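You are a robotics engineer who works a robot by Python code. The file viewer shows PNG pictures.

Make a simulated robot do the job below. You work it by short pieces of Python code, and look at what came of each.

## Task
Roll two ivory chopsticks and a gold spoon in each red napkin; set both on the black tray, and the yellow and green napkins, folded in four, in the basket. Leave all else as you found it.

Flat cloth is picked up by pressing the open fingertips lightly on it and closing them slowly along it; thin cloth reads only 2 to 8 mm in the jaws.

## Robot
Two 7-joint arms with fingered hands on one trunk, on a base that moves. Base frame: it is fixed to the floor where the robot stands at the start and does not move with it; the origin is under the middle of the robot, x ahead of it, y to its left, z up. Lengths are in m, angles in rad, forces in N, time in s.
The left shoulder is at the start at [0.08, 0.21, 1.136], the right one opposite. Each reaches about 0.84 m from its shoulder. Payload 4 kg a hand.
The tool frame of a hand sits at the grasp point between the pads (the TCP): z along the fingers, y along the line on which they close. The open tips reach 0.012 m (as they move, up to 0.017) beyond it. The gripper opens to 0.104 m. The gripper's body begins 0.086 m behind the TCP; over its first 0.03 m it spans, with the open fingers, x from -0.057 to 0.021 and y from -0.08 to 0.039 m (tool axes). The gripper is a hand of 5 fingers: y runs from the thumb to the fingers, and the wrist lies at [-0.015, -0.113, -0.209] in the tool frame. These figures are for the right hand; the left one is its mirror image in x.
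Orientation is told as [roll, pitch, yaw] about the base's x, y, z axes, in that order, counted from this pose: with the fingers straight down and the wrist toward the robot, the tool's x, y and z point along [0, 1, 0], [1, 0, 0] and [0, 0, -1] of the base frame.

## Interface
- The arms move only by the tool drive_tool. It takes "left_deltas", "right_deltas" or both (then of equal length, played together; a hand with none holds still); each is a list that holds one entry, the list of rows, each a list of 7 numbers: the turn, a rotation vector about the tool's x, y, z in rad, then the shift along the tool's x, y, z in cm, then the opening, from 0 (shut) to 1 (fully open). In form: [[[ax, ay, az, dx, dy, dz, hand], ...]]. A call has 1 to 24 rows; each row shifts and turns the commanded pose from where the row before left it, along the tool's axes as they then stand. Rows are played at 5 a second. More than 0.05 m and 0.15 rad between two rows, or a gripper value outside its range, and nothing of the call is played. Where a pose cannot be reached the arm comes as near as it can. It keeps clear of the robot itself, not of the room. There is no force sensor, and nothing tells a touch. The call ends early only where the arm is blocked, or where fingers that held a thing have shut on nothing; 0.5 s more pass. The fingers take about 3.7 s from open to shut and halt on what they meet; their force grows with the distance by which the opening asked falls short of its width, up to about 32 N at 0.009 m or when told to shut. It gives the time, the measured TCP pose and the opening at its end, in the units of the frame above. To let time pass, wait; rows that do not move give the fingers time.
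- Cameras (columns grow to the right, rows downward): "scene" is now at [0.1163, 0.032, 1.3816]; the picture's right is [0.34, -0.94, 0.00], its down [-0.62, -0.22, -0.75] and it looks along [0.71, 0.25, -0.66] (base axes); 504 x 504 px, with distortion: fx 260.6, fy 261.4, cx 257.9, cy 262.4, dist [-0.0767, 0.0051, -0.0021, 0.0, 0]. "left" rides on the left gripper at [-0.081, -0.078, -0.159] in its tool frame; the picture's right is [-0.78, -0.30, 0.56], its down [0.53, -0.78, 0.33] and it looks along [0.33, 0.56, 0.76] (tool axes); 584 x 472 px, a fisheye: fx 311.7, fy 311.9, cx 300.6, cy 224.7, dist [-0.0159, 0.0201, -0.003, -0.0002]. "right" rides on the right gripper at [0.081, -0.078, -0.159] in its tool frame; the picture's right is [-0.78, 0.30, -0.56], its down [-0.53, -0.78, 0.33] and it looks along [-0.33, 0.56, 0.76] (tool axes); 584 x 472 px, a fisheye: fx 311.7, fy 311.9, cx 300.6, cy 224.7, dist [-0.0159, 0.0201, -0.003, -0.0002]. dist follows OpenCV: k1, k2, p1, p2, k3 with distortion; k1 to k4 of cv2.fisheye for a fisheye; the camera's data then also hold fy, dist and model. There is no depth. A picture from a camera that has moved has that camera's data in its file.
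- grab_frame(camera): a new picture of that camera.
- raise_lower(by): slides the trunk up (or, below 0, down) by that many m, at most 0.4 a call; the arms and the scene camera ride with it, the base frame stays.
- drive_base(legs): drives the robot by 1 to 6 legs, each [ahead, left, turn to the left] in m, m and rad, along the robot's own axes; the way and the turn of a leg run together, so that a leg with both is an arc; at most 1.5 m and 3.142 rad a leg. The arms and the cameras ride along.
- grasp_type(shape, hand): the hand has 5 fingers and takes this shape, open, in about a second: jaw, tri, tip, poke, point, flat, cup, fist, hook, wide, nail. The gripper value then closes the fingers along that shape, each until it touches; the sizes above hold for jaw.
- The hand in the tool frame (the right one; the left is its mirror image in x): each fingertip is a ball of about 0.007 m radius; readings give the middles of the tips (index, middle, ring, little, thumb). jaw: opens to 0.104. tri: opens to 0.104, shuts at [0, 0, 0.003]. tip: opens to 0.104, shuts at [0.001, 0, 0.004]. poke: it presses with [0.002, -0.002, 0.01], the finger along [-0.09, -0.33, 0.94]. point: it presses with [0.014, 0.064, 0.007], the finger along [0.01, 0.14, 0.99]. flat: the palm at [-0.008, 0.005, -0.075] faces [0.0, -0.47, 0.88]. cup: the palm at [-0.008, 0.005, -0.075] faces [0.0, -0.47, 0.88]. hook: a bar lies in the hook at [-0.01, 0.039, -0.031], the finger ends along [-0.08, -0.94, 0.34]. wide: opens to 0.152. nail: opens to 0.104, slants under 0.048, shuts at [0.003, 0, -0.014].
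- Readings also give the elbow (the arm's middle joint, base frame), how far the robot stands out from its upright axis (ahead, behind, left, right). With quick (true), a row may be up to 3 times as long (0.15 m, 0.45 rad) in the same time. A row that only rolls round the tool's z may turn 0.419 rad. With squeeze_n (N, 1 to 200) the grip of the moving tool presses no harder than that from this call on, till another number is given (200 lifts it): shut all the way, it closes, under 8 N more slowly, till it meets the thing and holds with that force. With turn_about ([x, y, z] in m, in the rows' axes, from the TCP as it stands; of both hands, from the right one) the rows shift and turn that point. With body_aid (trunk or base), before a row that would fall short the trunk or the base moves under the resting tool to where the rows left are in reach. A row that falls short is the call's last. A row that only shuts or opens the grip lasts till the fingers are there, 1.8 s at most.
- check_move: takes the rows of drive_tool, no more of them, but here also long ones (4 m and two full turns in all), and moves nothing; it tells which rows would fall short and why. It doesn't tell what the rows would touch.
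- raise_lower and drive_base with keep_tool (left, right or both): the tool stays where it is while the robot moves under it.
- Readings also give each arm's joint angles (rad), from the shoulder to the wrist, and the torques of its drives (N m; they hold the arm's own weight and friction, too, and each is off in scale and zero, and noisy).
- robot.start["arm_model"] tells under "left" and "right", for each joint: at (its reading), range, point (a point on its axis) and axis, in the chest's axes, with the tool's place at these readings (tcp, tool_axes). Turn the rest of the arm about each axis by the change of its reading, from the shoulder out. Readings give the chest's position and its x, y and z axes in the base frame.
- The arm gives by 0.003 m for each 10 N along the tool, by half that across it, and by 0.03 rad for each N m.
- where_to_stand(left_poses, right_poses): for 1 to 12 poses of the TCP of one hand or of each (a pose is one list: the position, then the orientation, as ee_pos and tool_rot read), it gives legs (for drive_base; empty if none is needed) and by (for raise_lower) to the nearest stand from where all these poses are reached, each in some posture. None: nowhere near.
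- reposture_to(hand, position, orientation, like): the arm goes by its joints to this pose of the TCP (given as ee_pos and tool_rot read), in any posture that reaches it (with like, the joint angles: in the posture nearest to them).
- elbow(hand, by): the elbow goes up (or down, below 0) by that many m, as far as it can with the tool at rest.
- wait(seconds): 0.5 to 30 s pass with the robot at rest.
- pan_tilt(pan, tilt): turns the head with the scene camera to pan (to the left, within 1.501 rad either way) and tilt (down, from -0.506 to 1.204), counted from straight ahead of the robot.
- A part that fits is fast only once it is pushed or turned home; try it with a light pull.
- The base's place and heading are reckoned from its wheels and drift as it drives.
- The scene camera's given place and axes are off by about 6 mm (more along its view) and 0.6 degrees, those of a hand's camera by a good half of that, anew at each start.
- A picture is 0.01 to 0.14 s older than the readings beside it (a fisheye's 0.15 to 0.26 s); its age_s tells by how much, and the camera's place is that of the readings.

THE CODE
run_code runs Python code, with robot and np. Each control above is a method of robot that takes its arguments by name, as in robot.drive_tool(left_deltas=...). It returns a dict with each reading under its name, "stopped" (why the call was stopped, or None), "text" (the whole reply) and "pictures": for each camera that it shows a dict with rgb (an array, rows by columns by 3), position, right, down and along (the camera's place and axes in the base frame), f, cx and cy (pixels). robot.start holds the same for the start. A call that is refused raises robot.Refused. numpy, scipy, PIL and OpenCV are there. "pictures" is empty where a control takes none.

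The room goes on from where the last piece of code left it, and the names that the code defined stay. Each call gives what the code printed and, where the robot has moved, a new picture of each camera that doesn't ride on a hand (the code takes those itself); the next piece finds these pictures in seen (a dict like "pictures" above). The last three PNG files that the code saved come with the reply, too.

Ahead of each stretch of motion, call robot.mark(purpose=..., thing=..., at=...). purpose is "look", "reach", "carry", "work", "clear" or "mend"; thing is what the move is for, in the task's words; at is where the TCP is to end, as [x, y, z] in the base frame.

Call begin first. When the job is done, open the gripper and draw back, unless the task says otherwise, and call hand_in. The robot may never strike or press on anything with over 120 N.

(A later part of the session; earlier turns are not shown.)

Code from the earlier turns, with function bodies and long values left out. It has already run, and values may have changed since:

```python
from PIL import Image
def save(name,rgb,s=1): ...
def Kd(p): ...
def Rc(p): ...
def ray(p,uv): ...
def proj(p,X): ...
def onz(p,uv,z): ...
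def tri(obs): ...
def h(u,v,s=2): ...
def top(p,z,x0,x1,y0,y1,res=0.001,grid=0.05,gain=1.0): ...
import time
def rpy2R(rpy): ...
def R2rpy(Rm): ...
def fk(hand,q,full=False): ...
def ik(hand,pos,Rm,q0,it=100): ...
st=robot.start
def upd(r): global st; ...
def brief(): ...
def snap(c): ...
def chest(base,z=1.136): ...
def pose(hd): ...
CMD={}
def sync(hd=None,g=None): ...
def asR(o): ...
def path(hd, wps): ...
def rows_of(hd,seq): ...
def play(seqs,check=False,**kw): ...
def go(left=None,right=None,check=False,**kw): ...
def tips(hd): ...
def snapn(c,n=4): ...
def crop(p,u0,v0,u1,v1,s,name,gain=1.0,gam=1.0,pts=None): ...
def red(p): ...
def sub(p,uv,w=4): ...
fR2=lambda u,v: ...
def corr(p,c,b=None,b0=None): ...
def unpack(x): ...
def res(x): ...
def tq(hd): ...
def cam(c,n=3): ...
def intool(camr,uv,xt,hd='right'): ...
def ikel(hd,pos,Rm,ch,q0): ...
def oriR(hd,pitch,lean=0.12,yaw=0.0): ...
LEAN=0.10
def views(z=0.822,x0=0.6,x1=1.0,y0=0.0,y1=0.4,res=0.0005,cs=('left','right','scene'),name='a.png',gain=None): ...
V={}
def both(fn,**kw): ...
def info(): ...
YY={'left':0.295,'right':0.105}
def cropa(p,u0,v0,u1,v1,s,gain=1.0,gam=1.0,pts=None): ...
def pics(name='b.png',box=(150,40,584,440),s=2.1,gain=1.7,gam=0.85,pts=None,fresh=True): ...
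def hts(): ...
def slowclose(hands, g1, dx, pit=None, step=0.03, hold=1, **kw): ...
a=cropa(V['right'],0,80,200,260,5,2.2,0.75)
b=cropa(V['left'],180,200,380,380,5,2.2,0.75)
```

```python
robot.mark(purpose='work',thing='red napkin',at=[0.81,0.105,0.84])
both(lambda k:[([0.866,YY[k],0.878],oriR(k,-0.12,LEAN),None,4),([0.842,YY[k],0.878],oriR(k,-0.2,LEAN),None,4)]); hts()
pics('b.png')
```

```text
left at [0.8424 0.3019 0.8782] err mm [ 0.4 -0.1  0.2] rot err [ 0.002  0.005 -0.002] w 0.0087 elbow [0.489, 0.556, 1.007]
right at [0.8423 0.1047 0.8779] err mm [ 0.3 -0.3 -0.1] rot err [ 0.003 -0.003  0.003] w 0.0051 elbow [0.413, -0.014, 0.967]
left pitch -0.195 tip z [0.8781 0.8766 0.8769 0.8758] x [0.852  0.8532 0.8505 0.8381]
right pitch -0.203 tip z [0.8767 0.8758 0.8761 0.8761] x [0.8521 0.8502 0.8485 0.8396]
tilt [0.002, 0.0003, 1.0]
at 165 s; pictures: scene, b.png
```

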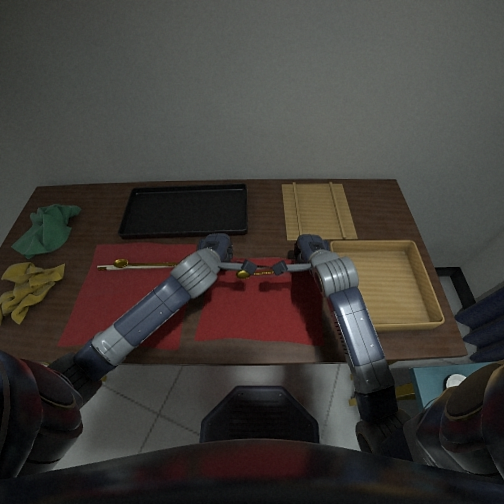

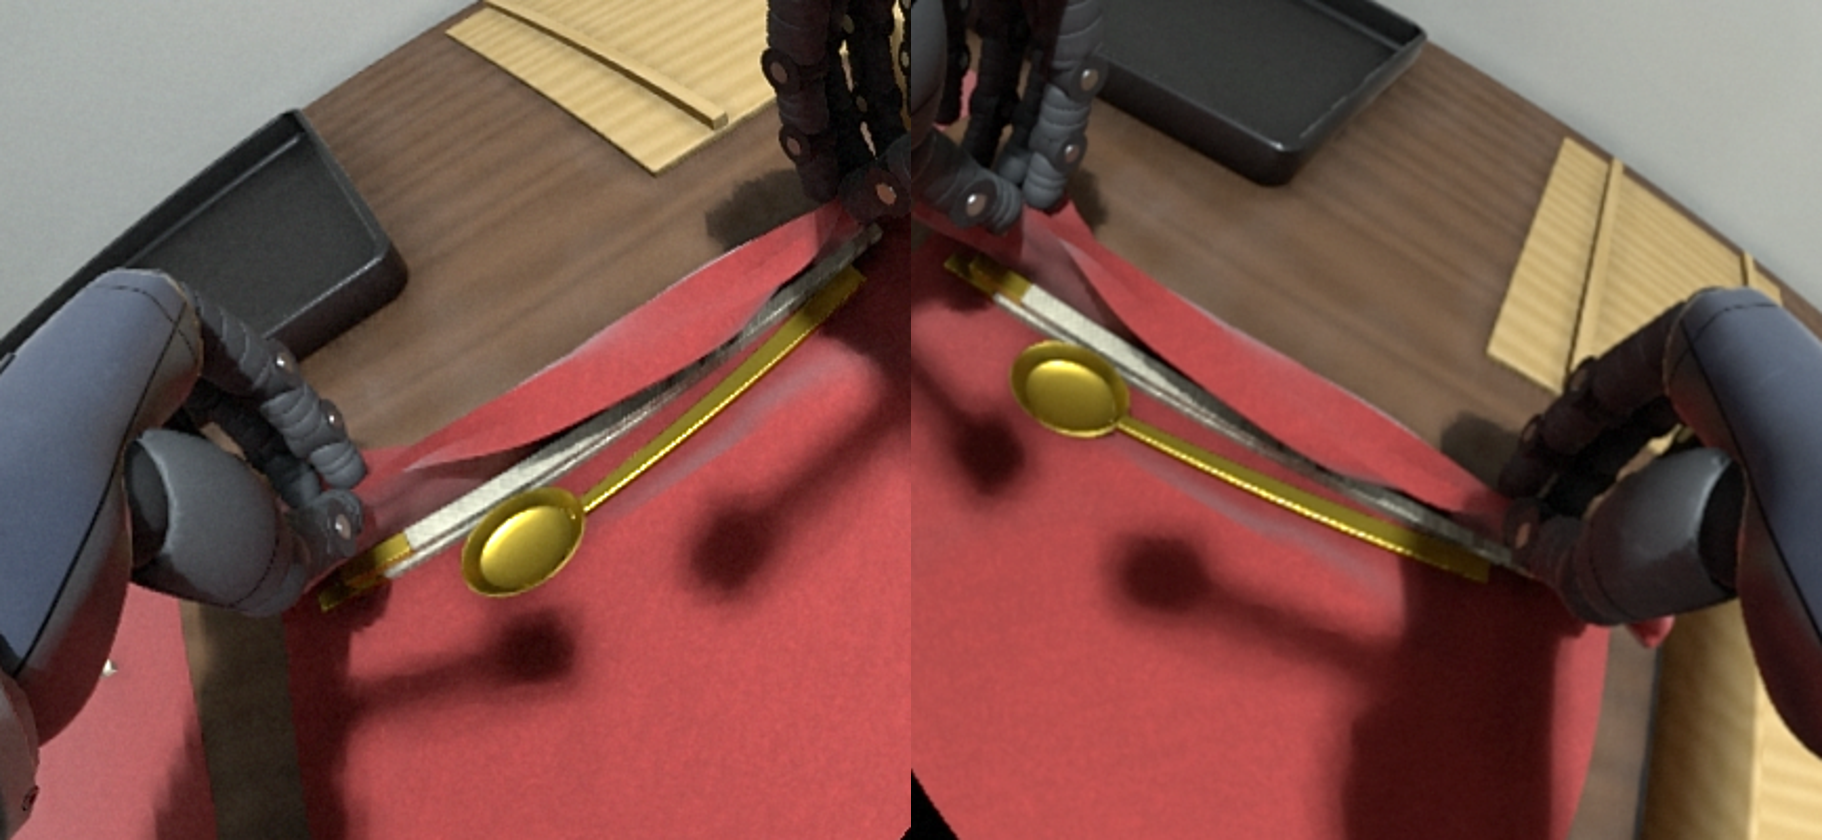

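```python
views(z=0.824,x0=0.72,x1=0.94,cs=('left','right'),name='a.png')
both(lambda k:[([0.812,YY[k],0.868],oriR(k,-0.25,LEAN),None,4),([0.790,YY[k],0.85],oriR(k,-0.25,LEAN),None,4)]); hts()
pics('b.png'); views(z=0.824,x0=0.68,x1=0.92,cs=('left','right'),name='c.png')
```

```text
left at [0.79   0.3029 0.8498] err mm [ 0.   0.9 -0.2] rot err [0.002 0.    0.   ] w 0.0087 elbow [0.445, 0.576, 1.01]
right at [0.7899 0.1053 0.8503] err mm [-0.1  0.3  0.3] rot err [0.005 0.004 0.003] w 0.0051 elbow [0.329, 0.084, 0.994]
left pitch -0.25 tip z [0.8502 0.8487 0.8489 0.8472] x [0.7996 0.8009 0.7981 0.7858]
right pitch -0.246 tip z [0.8495 0.8486 0.8487 0.8484] x [0.7998 0.7979 0.7962 0.7873]
tilt [0.0014, 0.0004, 1.0]
at 168 s; pictures: scene, a.png, b.png, c.png
```

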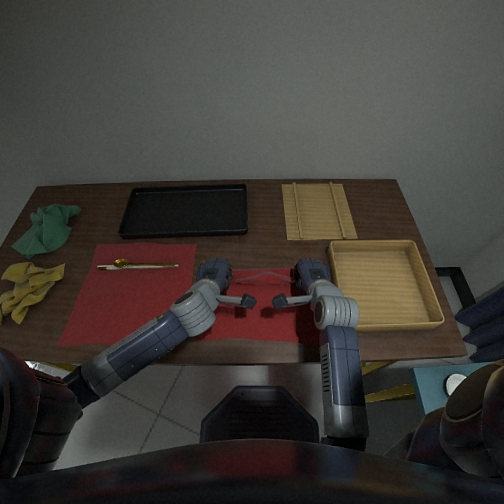

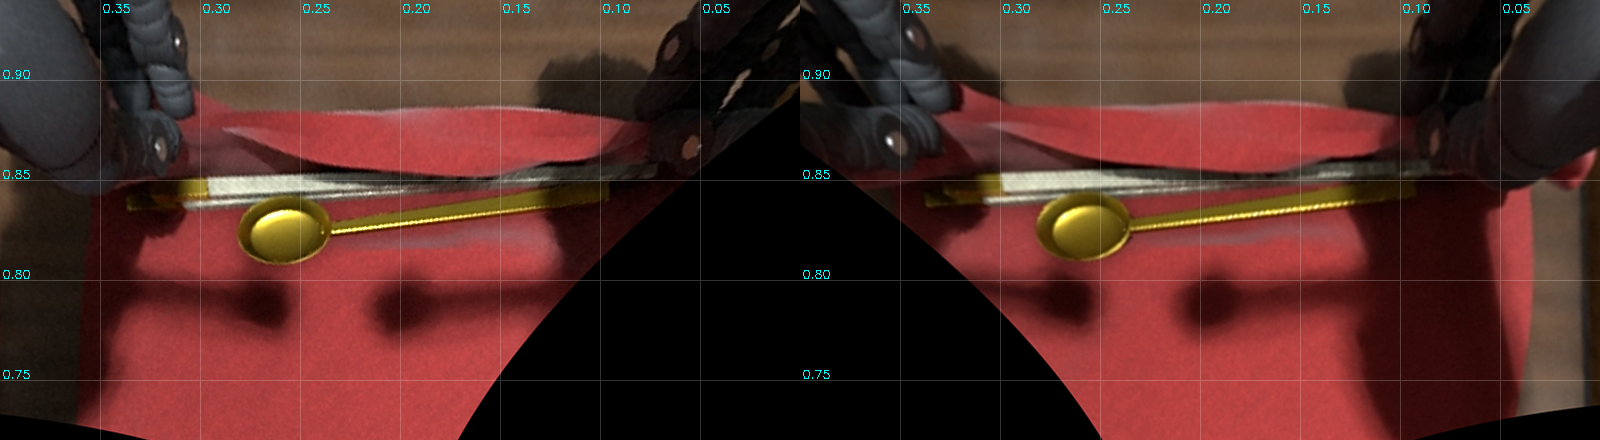

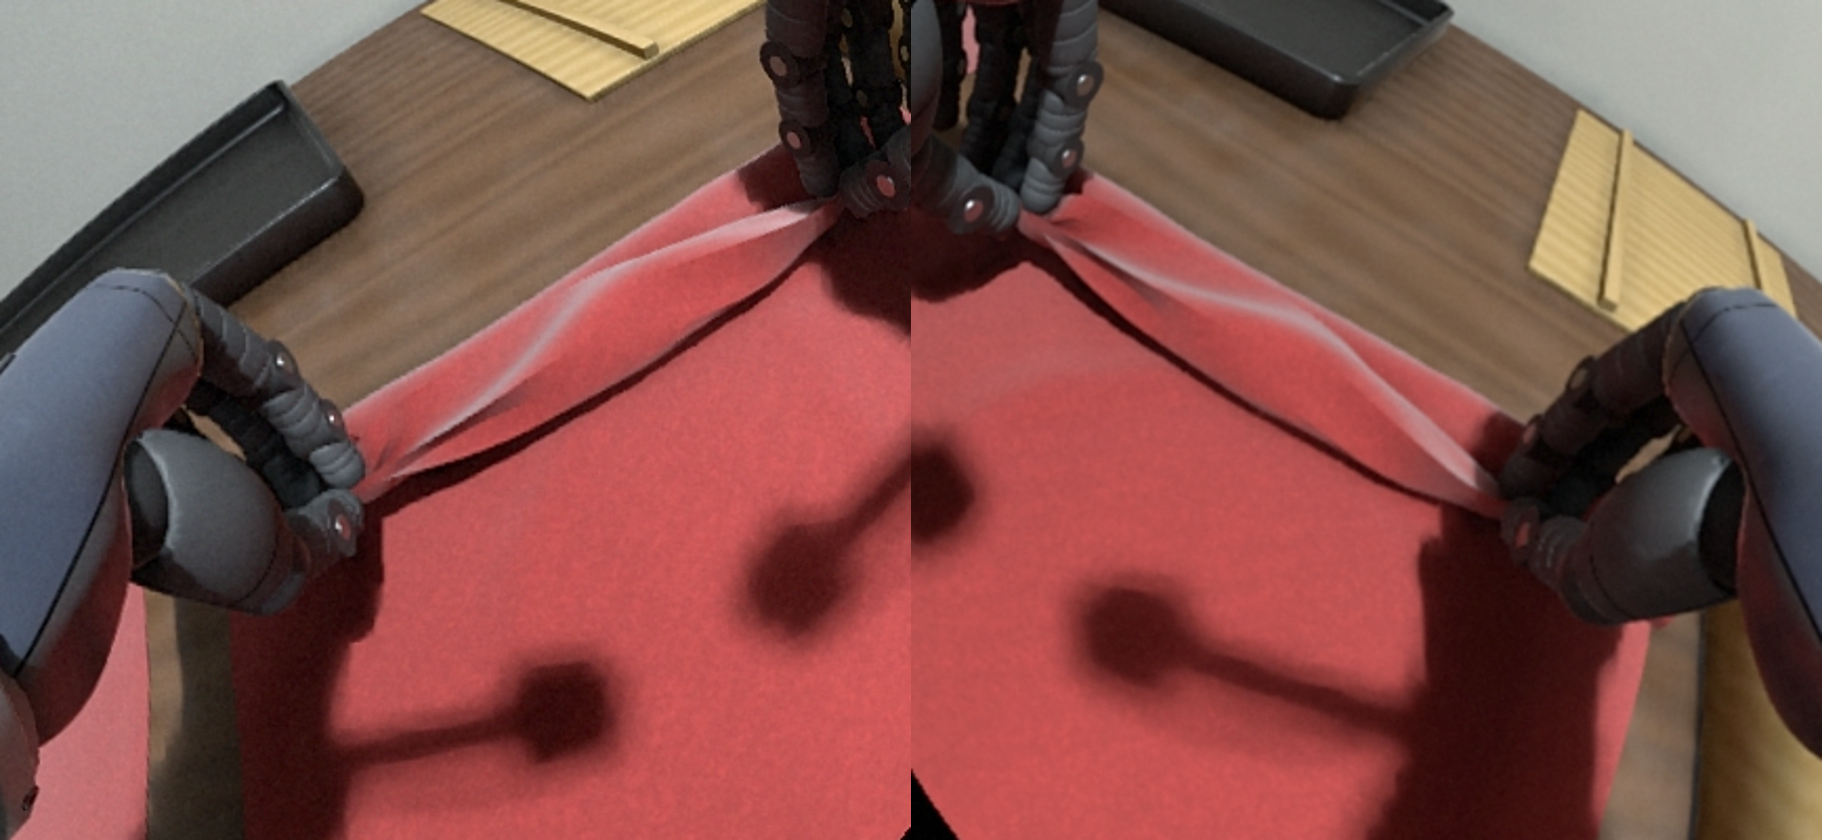

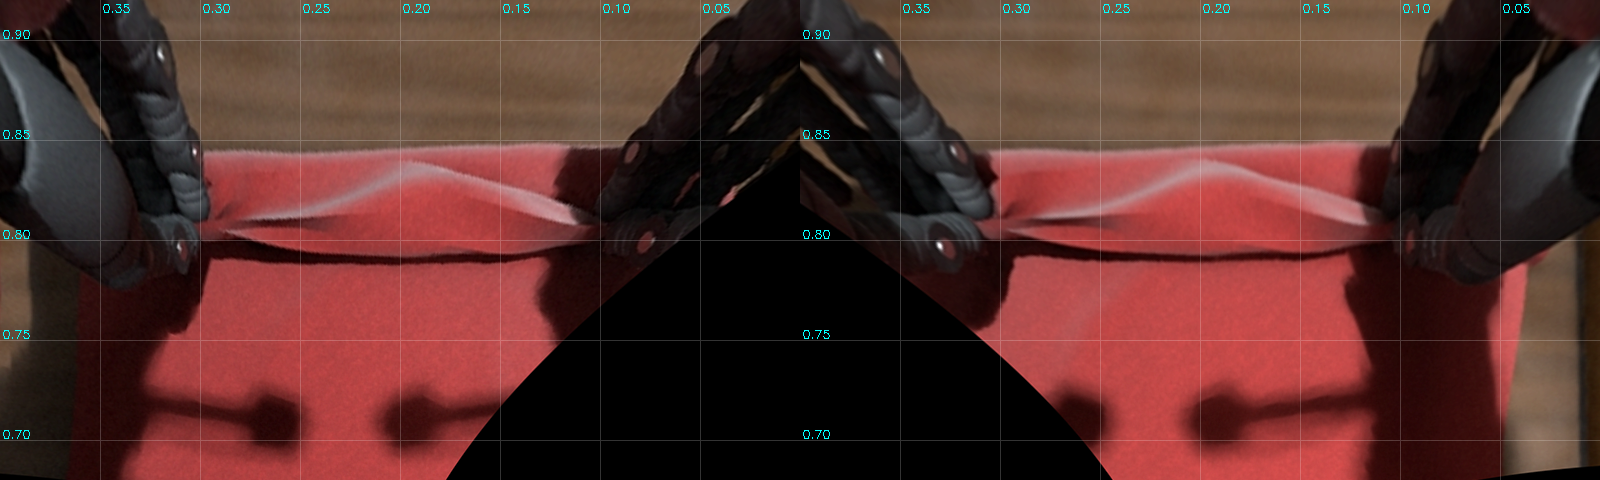

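```python
both(lambda k:[([0.780,YY[k],0.837],None,None,3)]); hts()
both(lambda k:[([0.776,YY[k],0.839],None,0.2,2),([0.778,YY[k],0.855],None,0.3,2),([0.805,YY[k],0.885],oriR(k,0.0,LEAN),0.6,5)]); brief()
time.sleep(0.5); pics('b.png'); views(z=0.826,x0=0.68,x1=0.92,cs=('left','right'),name='c.png')
```

```text
left at [0.7805 0.3031 0.8371] err mm [0.5 1.1 0.1] rot err [ 0.004 -0.    -0.001] w 0.0087 elbow [0.441, 0.581, 1.014]
right at [0.7798 0.1055 0.8372] err mm [-0.2  0.5  0.2] rot err [0.005 0.004 0.003] w 0.0051 elbow [0.318, 0.074, 0.997]
left pitch -0.25 tip z [0.8375 0.8361 0.8363 0.8345] x [0.7901 0.7914 0.7886 0.7763]
right pitch -0.246 tip z [0.8364 0.8355 0.8356 0.8353] x [0.7897 0.7878 0.7861 0.7772]
tilt [0.0014, 0.0004, 1.0]
left at [0.8047 0.3025 0.885 ] err mm [-0.3  0.5  0. ] rot err [-0.001  0.    -0.002] w 0.0609 elbow [0.493, 0.548, 1.004]
right at [0.8044 0.1045 0.8862] err mm [-0.6 -0.5  1.2] rot err [-0.004 -0.    -0.   ] w 0.0603 elbow [0.436, -0.034, 0.969]
left [0.8047, 0.3025, 0.885] [-0.101, 0.0, -0.002] w 0.0609 q [0.937, 0.499, -1.587, 1.855, 0.122, -1.286, 0.826] elb [0.493, 0.548, 1.004]
right [0.8044, 0.1045, 0.8862] [0.096, 0.0, 0.0] w 0.0603 q [0.745, 0.134, -1.077, 1.873, -0.031, -1.3, 0.401] elb [0.436, -0.034, 0.969]
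base [0.3456, 0.2112, 0.007] chest [0.347, 0.2102, 1.2672] t 171.2
at 171 s; pictures: scene, b.png, c.png
```

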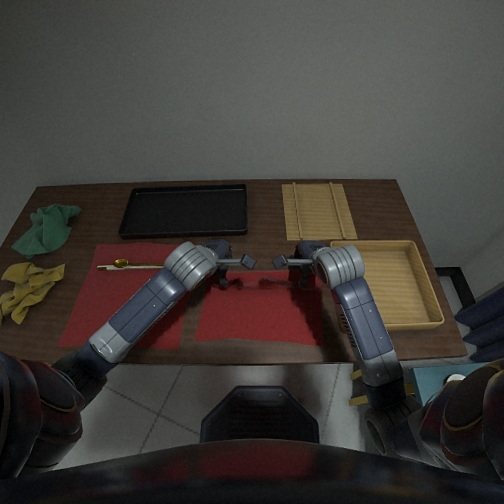

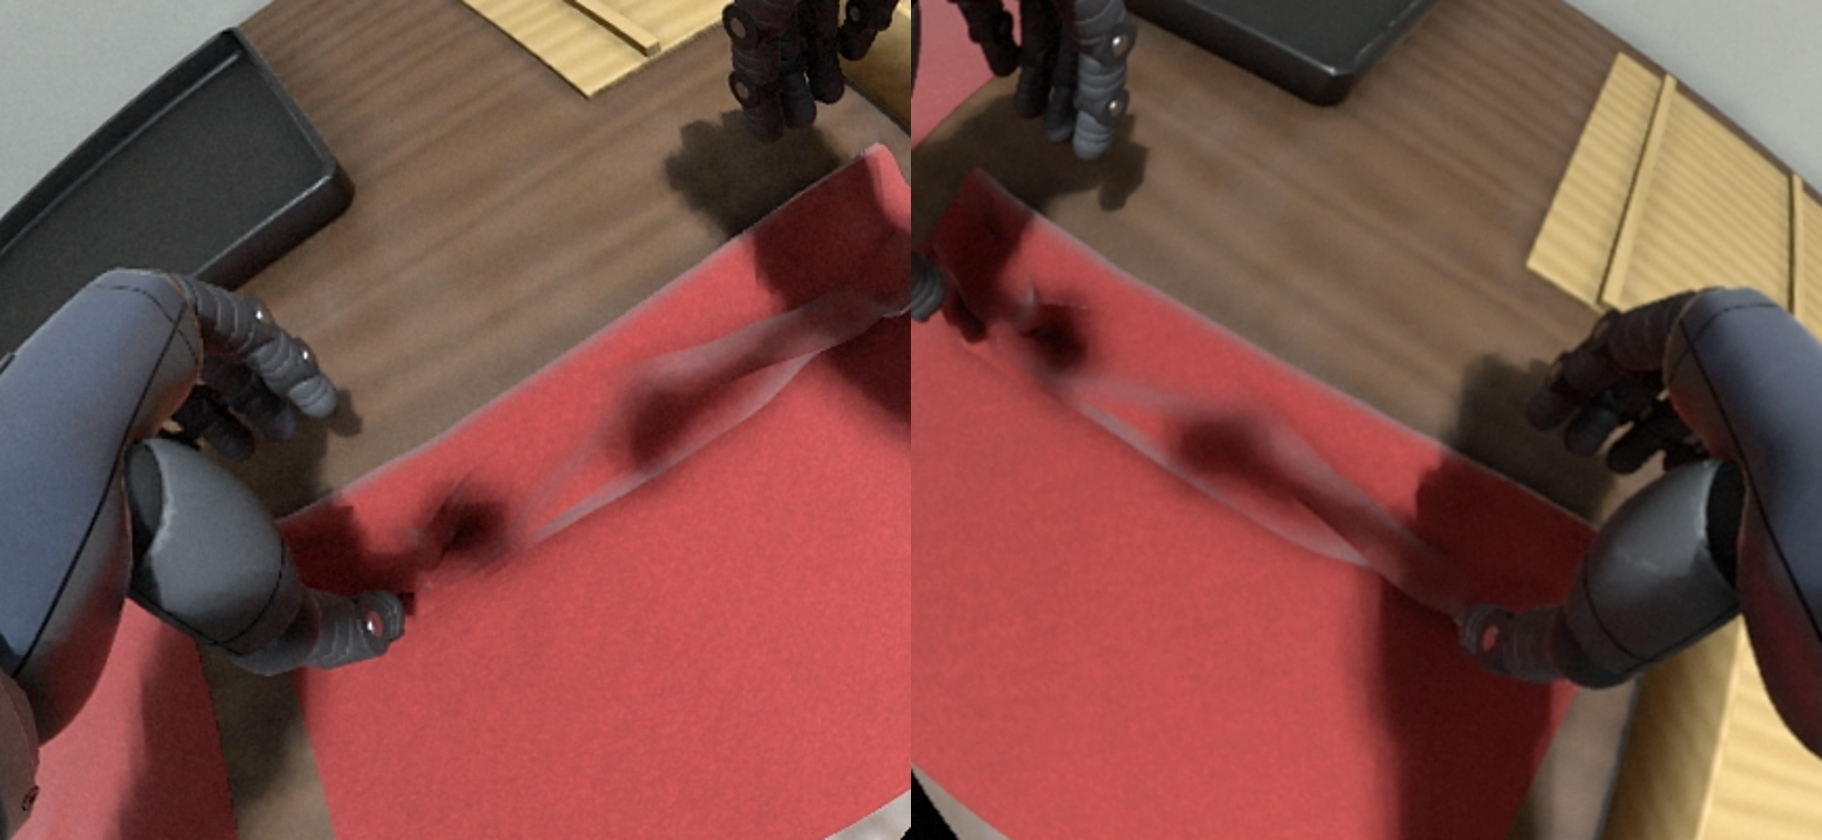

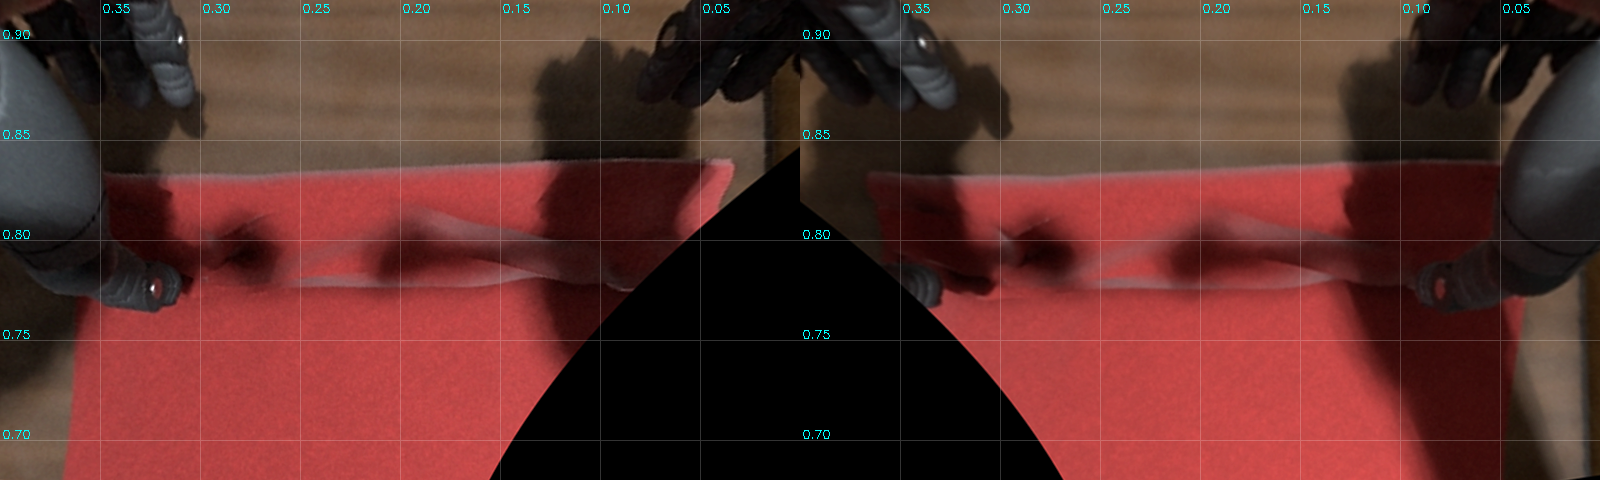

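```python
robot.mark(purpose='work',thing='red napkin',at=[0.79,0.12,0.832])
upd(robot.elbow(hand='right',by=0.035)); print(st['right_elbow'])
LEAN=0.16; YY={'left':0.29,'right':0.12}; XX={'left':0.806,'right':0.811}
both(lambda k:[([XX[k],YY[k],0.86],oriR(k,0.02,LEAN),0.62,3),([XX[k],YY[k],0.8315],None,None,4)],squeeze_n=8); hts()
pics('a.png')
slowclose(['left','right'],0.2,[-0.020,0,0],step=0.04); hts()
both(lambda k:[([XX[k]-0.022,YY[k],0.8315],None,0.0,1),(None,None,None,1)]); hts(); info()
time.sleep(0.5); pics('b.png')
both(lambda k:[([0.80,YY[k],0.85],oriR(k,-0.8,LEAN),None,8)],check=True)
```

```text
[0.483, -0.129, 1.002]
left at [0.8059 0.2904 0.8342] err mm [-0.1  0.4  2.7] rot err [ 0.005 -0.009 -0.004] w 0.0636 elbow [0.472, 0.536, 0.993]
right at [0.8113 0.1198 0.8342] err mm [ 0.3 -0.2  2.7] rot err [-0.003 -0.008  0.002] w 0.0636 elbow [0.471, -0.118, 0.994]
left pitch 0.011 tip z [0.83   0.8288 0.8299 0.8324] x [0.8447 0.8446 0.846  0.7658]
right pitch 0.012 tip z [0.8307 0.827  0.8293 0.832 ] x [0.8499 0.8502 0.8511 0.7706]
tilt [0.0007, -0.0001, 1.0]
left at [0.7872 0.2907 0.833 ] err mm [1.2 0.7 1.5] rot err [ 0.006 -0.006 -0.002] w 0.0222 elbow [0.456, 0.538, 0.992]
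right at [0.7926 0.119  0.8334] err mm [ 1.6 -1.   1.9] rot err [-0.005 -0.004  0.002] w 0.0204 elbow [0.454, -0.119, 0.992]
left pitch 0.014 tip z [0.8304 0.8271 0.8289 0.8336] x [0.8032 0.8038 0.8037 0.777 ]
right pitch 0.016 tip z [0.8322 0.8295 0.8281 0.8335] x [0.8068 0.8084 0.8078 0.7841]
tilt [0.0015, 0.0, 1.0]
left at [0.7848 0.2905 0.8336] err mm [0.8 0.5 2.1] rot err [ 0.005 -0.006 -0.004] w 0.0141 elbow [0.455, 0.539, 0.992]
right at [0.7899 0.1194 0.834 ] err mm [ 0.9 -0.6  2.5] rot err [-0.003 -0.002  0.002] w 0.0147 elbow [0.452, -0.12, 0.992]
left pitch 0.014 tip z [0.8301 0.8288 0.8287 0.8322] x [0.7985 0.7992 0.7978 0.7759]
right pitch 0.018 tip z [0.8314 0.8286 0.8286 0.8338] x [0.8013 0.8046 0.8047 0.7808]
tilt [0.0015, 0.0001, 1.0]
left tq [0.03 3.36 1.38 3.78 0.35 0.05 0.1 ] tips [[13.8, 4.3], [14.4, 3.0], [13.0, 0.5], [-8.9, 1.7]]
right tq [-0.31  2.65 -0.12  3.43  0.01  0.08  0.22] tips [[11.5, 3.3], [14.8, 3.6], [14.8, 0.9], [-9.1, 0.6]]
tilt [0.0015, 0.0001, 1.0] t 177.9
every row is in reach
left fingertips at the last pose, as now bent (base frame): [[0.811, 0.284, 0.858], [0.813, 0.301, 0.856], [0.812, 0.318, 0.856], [0.805, 0.335, 0.863], [0.795, 0.289, 0.842]]
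right fingertips at the last pose, as now bent (base frame): [[0.81, 0.126, 0.858], [0.814, 0.111, 0.858], [0.814, 0.093, 0.856], [0.805, 0.076, 0.863], [0.795, 0.121, 0.842]]
at 178 s; pictures: scene, a.png, b.png
```

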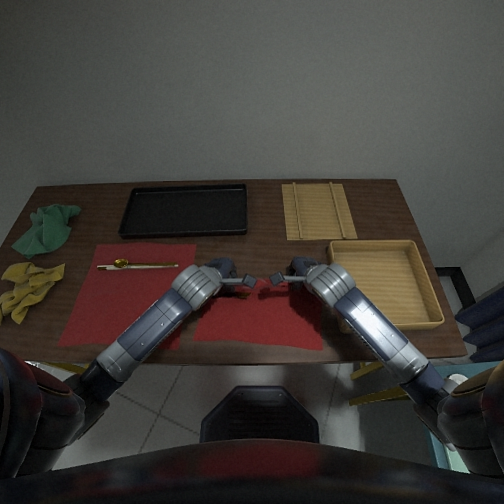

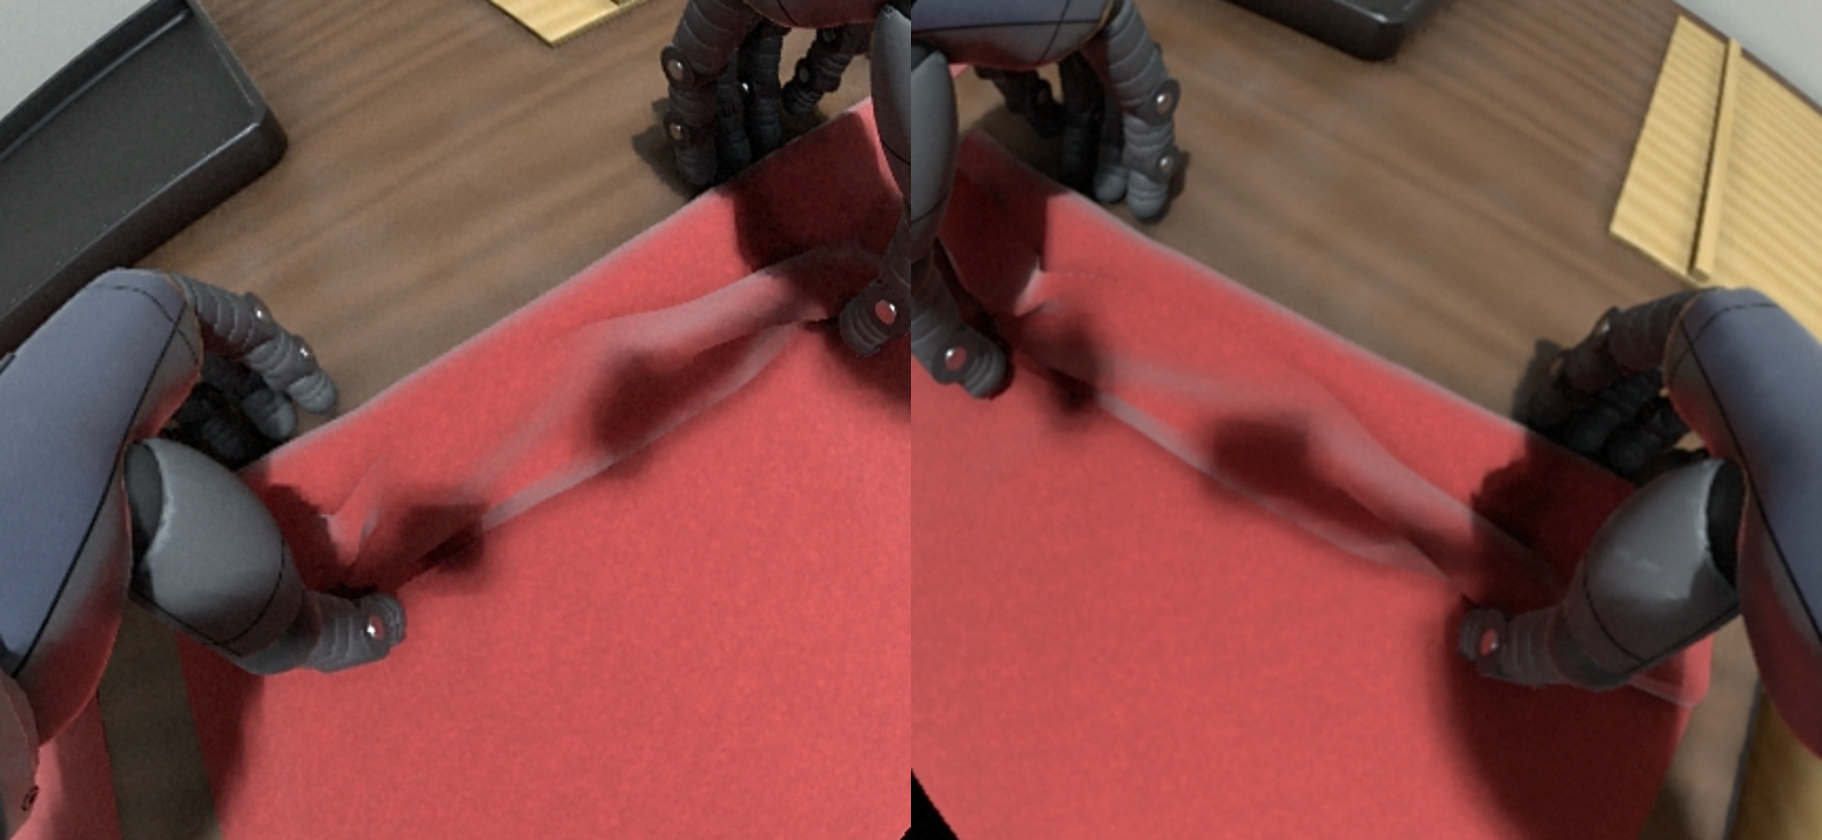

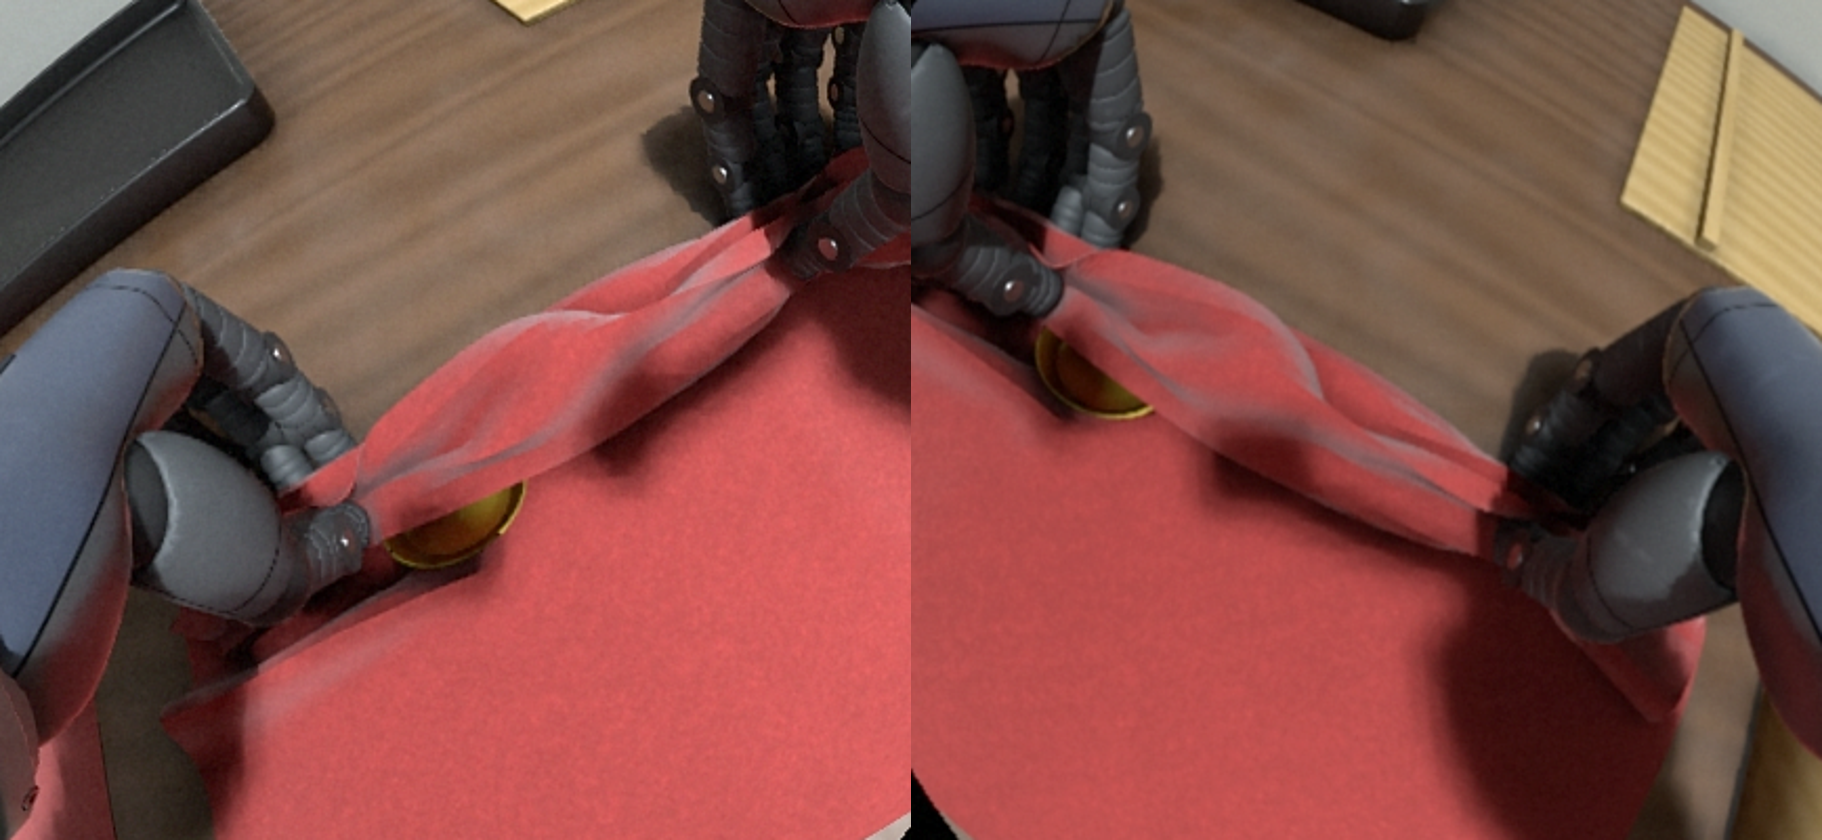

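```python
for c in ['left','right']: V[c]=cam(c,8)
a=cropa(V['right'],0,100,200,280,5,3,0.7); b=cropa(V['left'],200,220,400,400,5,3,0.7)
Image.fromarray(np.hstack([b,a])).save('b.png')
a=cropa(V['right'],200,200,400,400,5,3,0.7); b=cropa(V['left'],384,60,584,260,5,3,0.7)
Image.fromarray(np.hstack([b,a])).save('c.png')
views(z=0.824,x0=0.68,x1=0.88,cs=('left','right'),name='a.png')
```

```text
at 178 s; pictures: b.png, c.png, a.png
```

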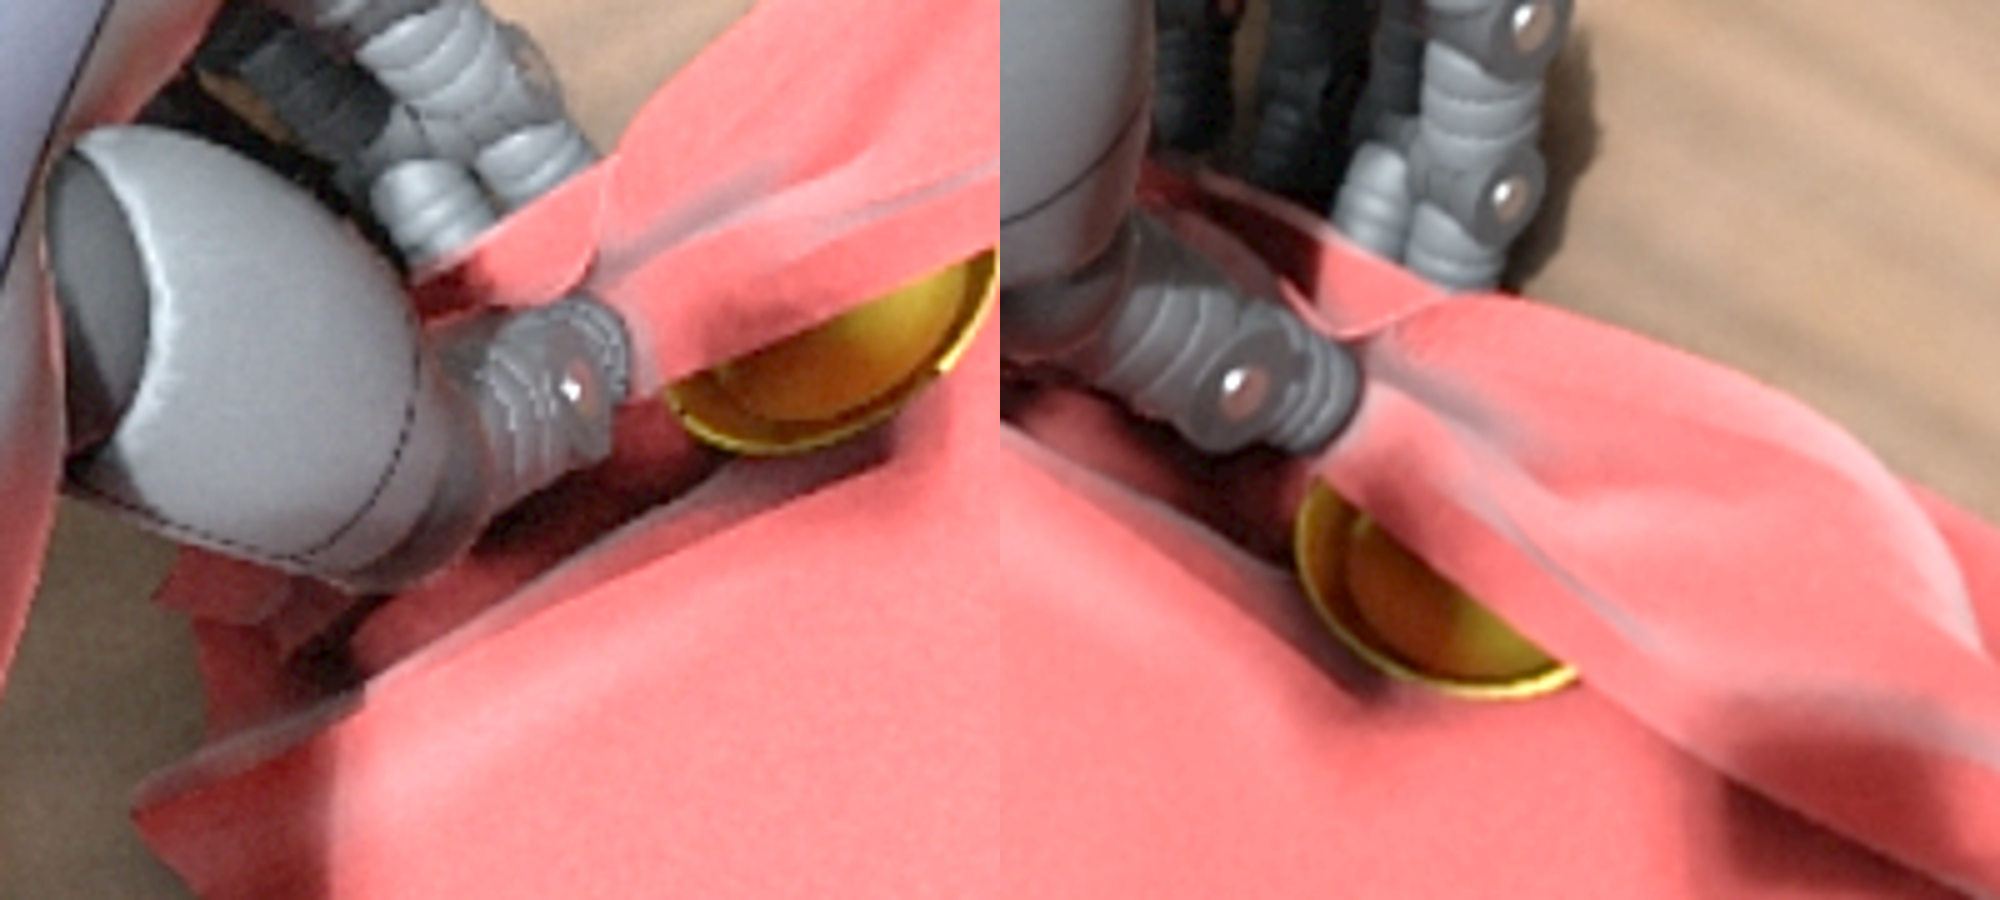

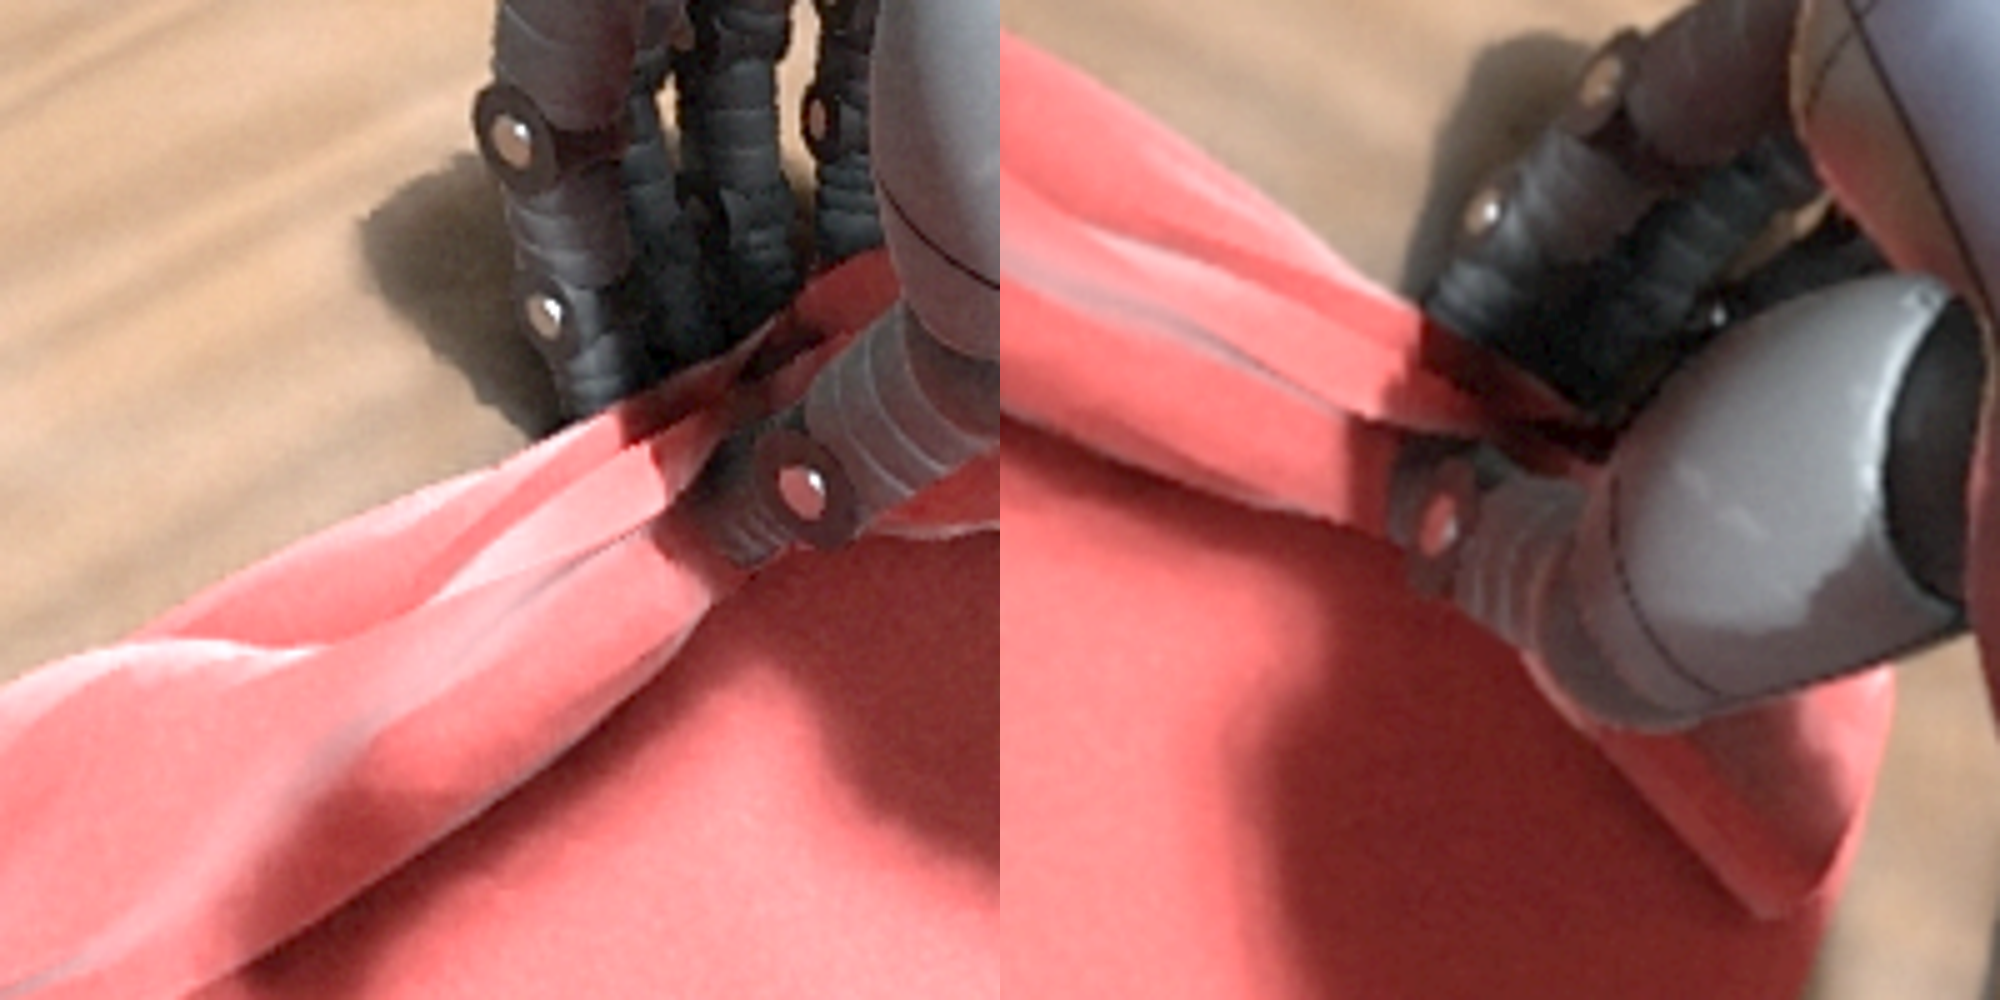

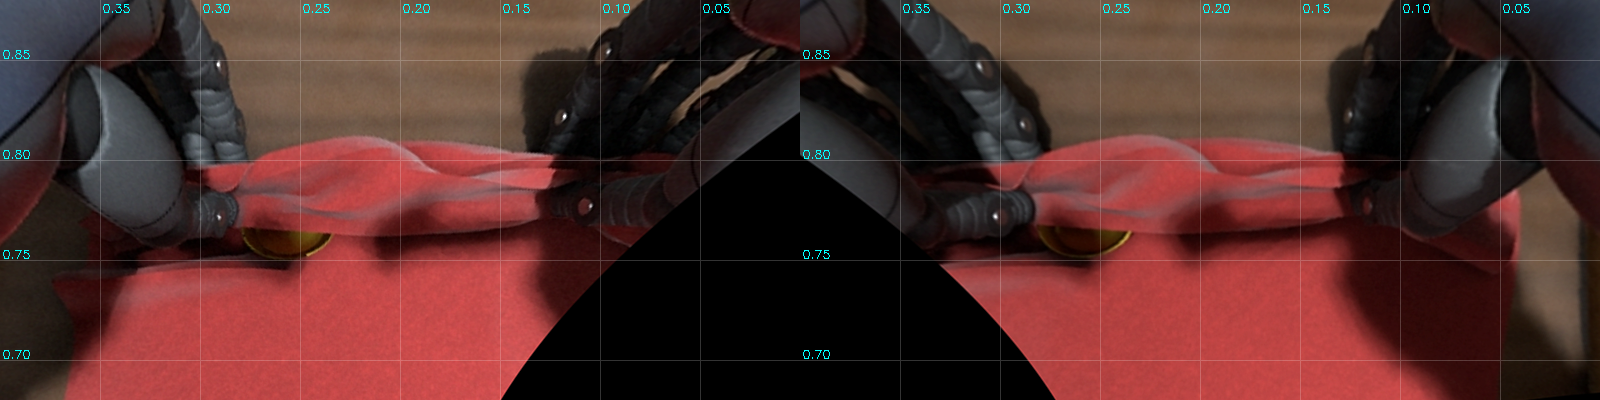

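```python
robot.mark(purpose='mend',thing='red napkin',at=[0.82,0.12,0.86])
both(lambda k:[([CMD[k][0][0]+0.005,YY[k],0.852],None,None,4),([0.825,YY[k],0.858],oriR(k,-0.1,LEAN),None,5)]); hts(); info()
for c in ['left','right']: V[c]=cam(c,5)
pics('a.png',fresh=False)
a=cropa(V['right'],0,100,200,280,5,2.5,0.7); b=cropa(V['left'],200,220,400,400,5,2.5,0.7)
Image.fromarray(np.hstack([b,a])).save('b.png')
a=cropa(V['right'],200,200,400,400,5,2.5,0.7); b=cropa(V['left'],384,60,584,260,5,2.5,0.7)
Image.fromarray(np.hstack([b,a])).save('c.png')
```

```text
left at [0.8254 0.2901 0.8591] err mm [0.4 0.1 1.1] rot err [0.003 0.001 0.002] w 0.0081 elbow [0.47, 0.533, 0.991]
right at [0.8254 0.1197 0.8591] err mm [ 0.4 -0.3  1.1] rot err [0.001 0.002 0.   ] w 0.0048 elbow [0.463, -0.115, 0.991]
left pitch -0.099 tip z [0.8571 0.8558 0.8548 0.855 ] x [0.8363 0.8377 0.835  0.8146]
right pitch -0.098 tip z [0.8572 0.853  0.8532 0.8549] x [0.8367 0.832  0.8311 0.8112]
tilt [0.0018, -0.0001, 1.0]
left tq [-0.23  5.38  3.27  5.01 -0.33  0.56  0.24] tips [[10.6, 4.1], [11.9, 2.8], [9.2, 1.0], [-11.2, 3.0]]
right tq [ 0.67  3.08  0.64  5.45 -0.49  0.92  0.27] tips [[11.1, 4.0], [6.0, 5.0], [5.1, 2.0], [-14.5, 2.9]]
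tilt [0.0018, -0.0001, 1.0] t 180.6
at 181 s; pictures: scene, a.png, b.png, c.png
```

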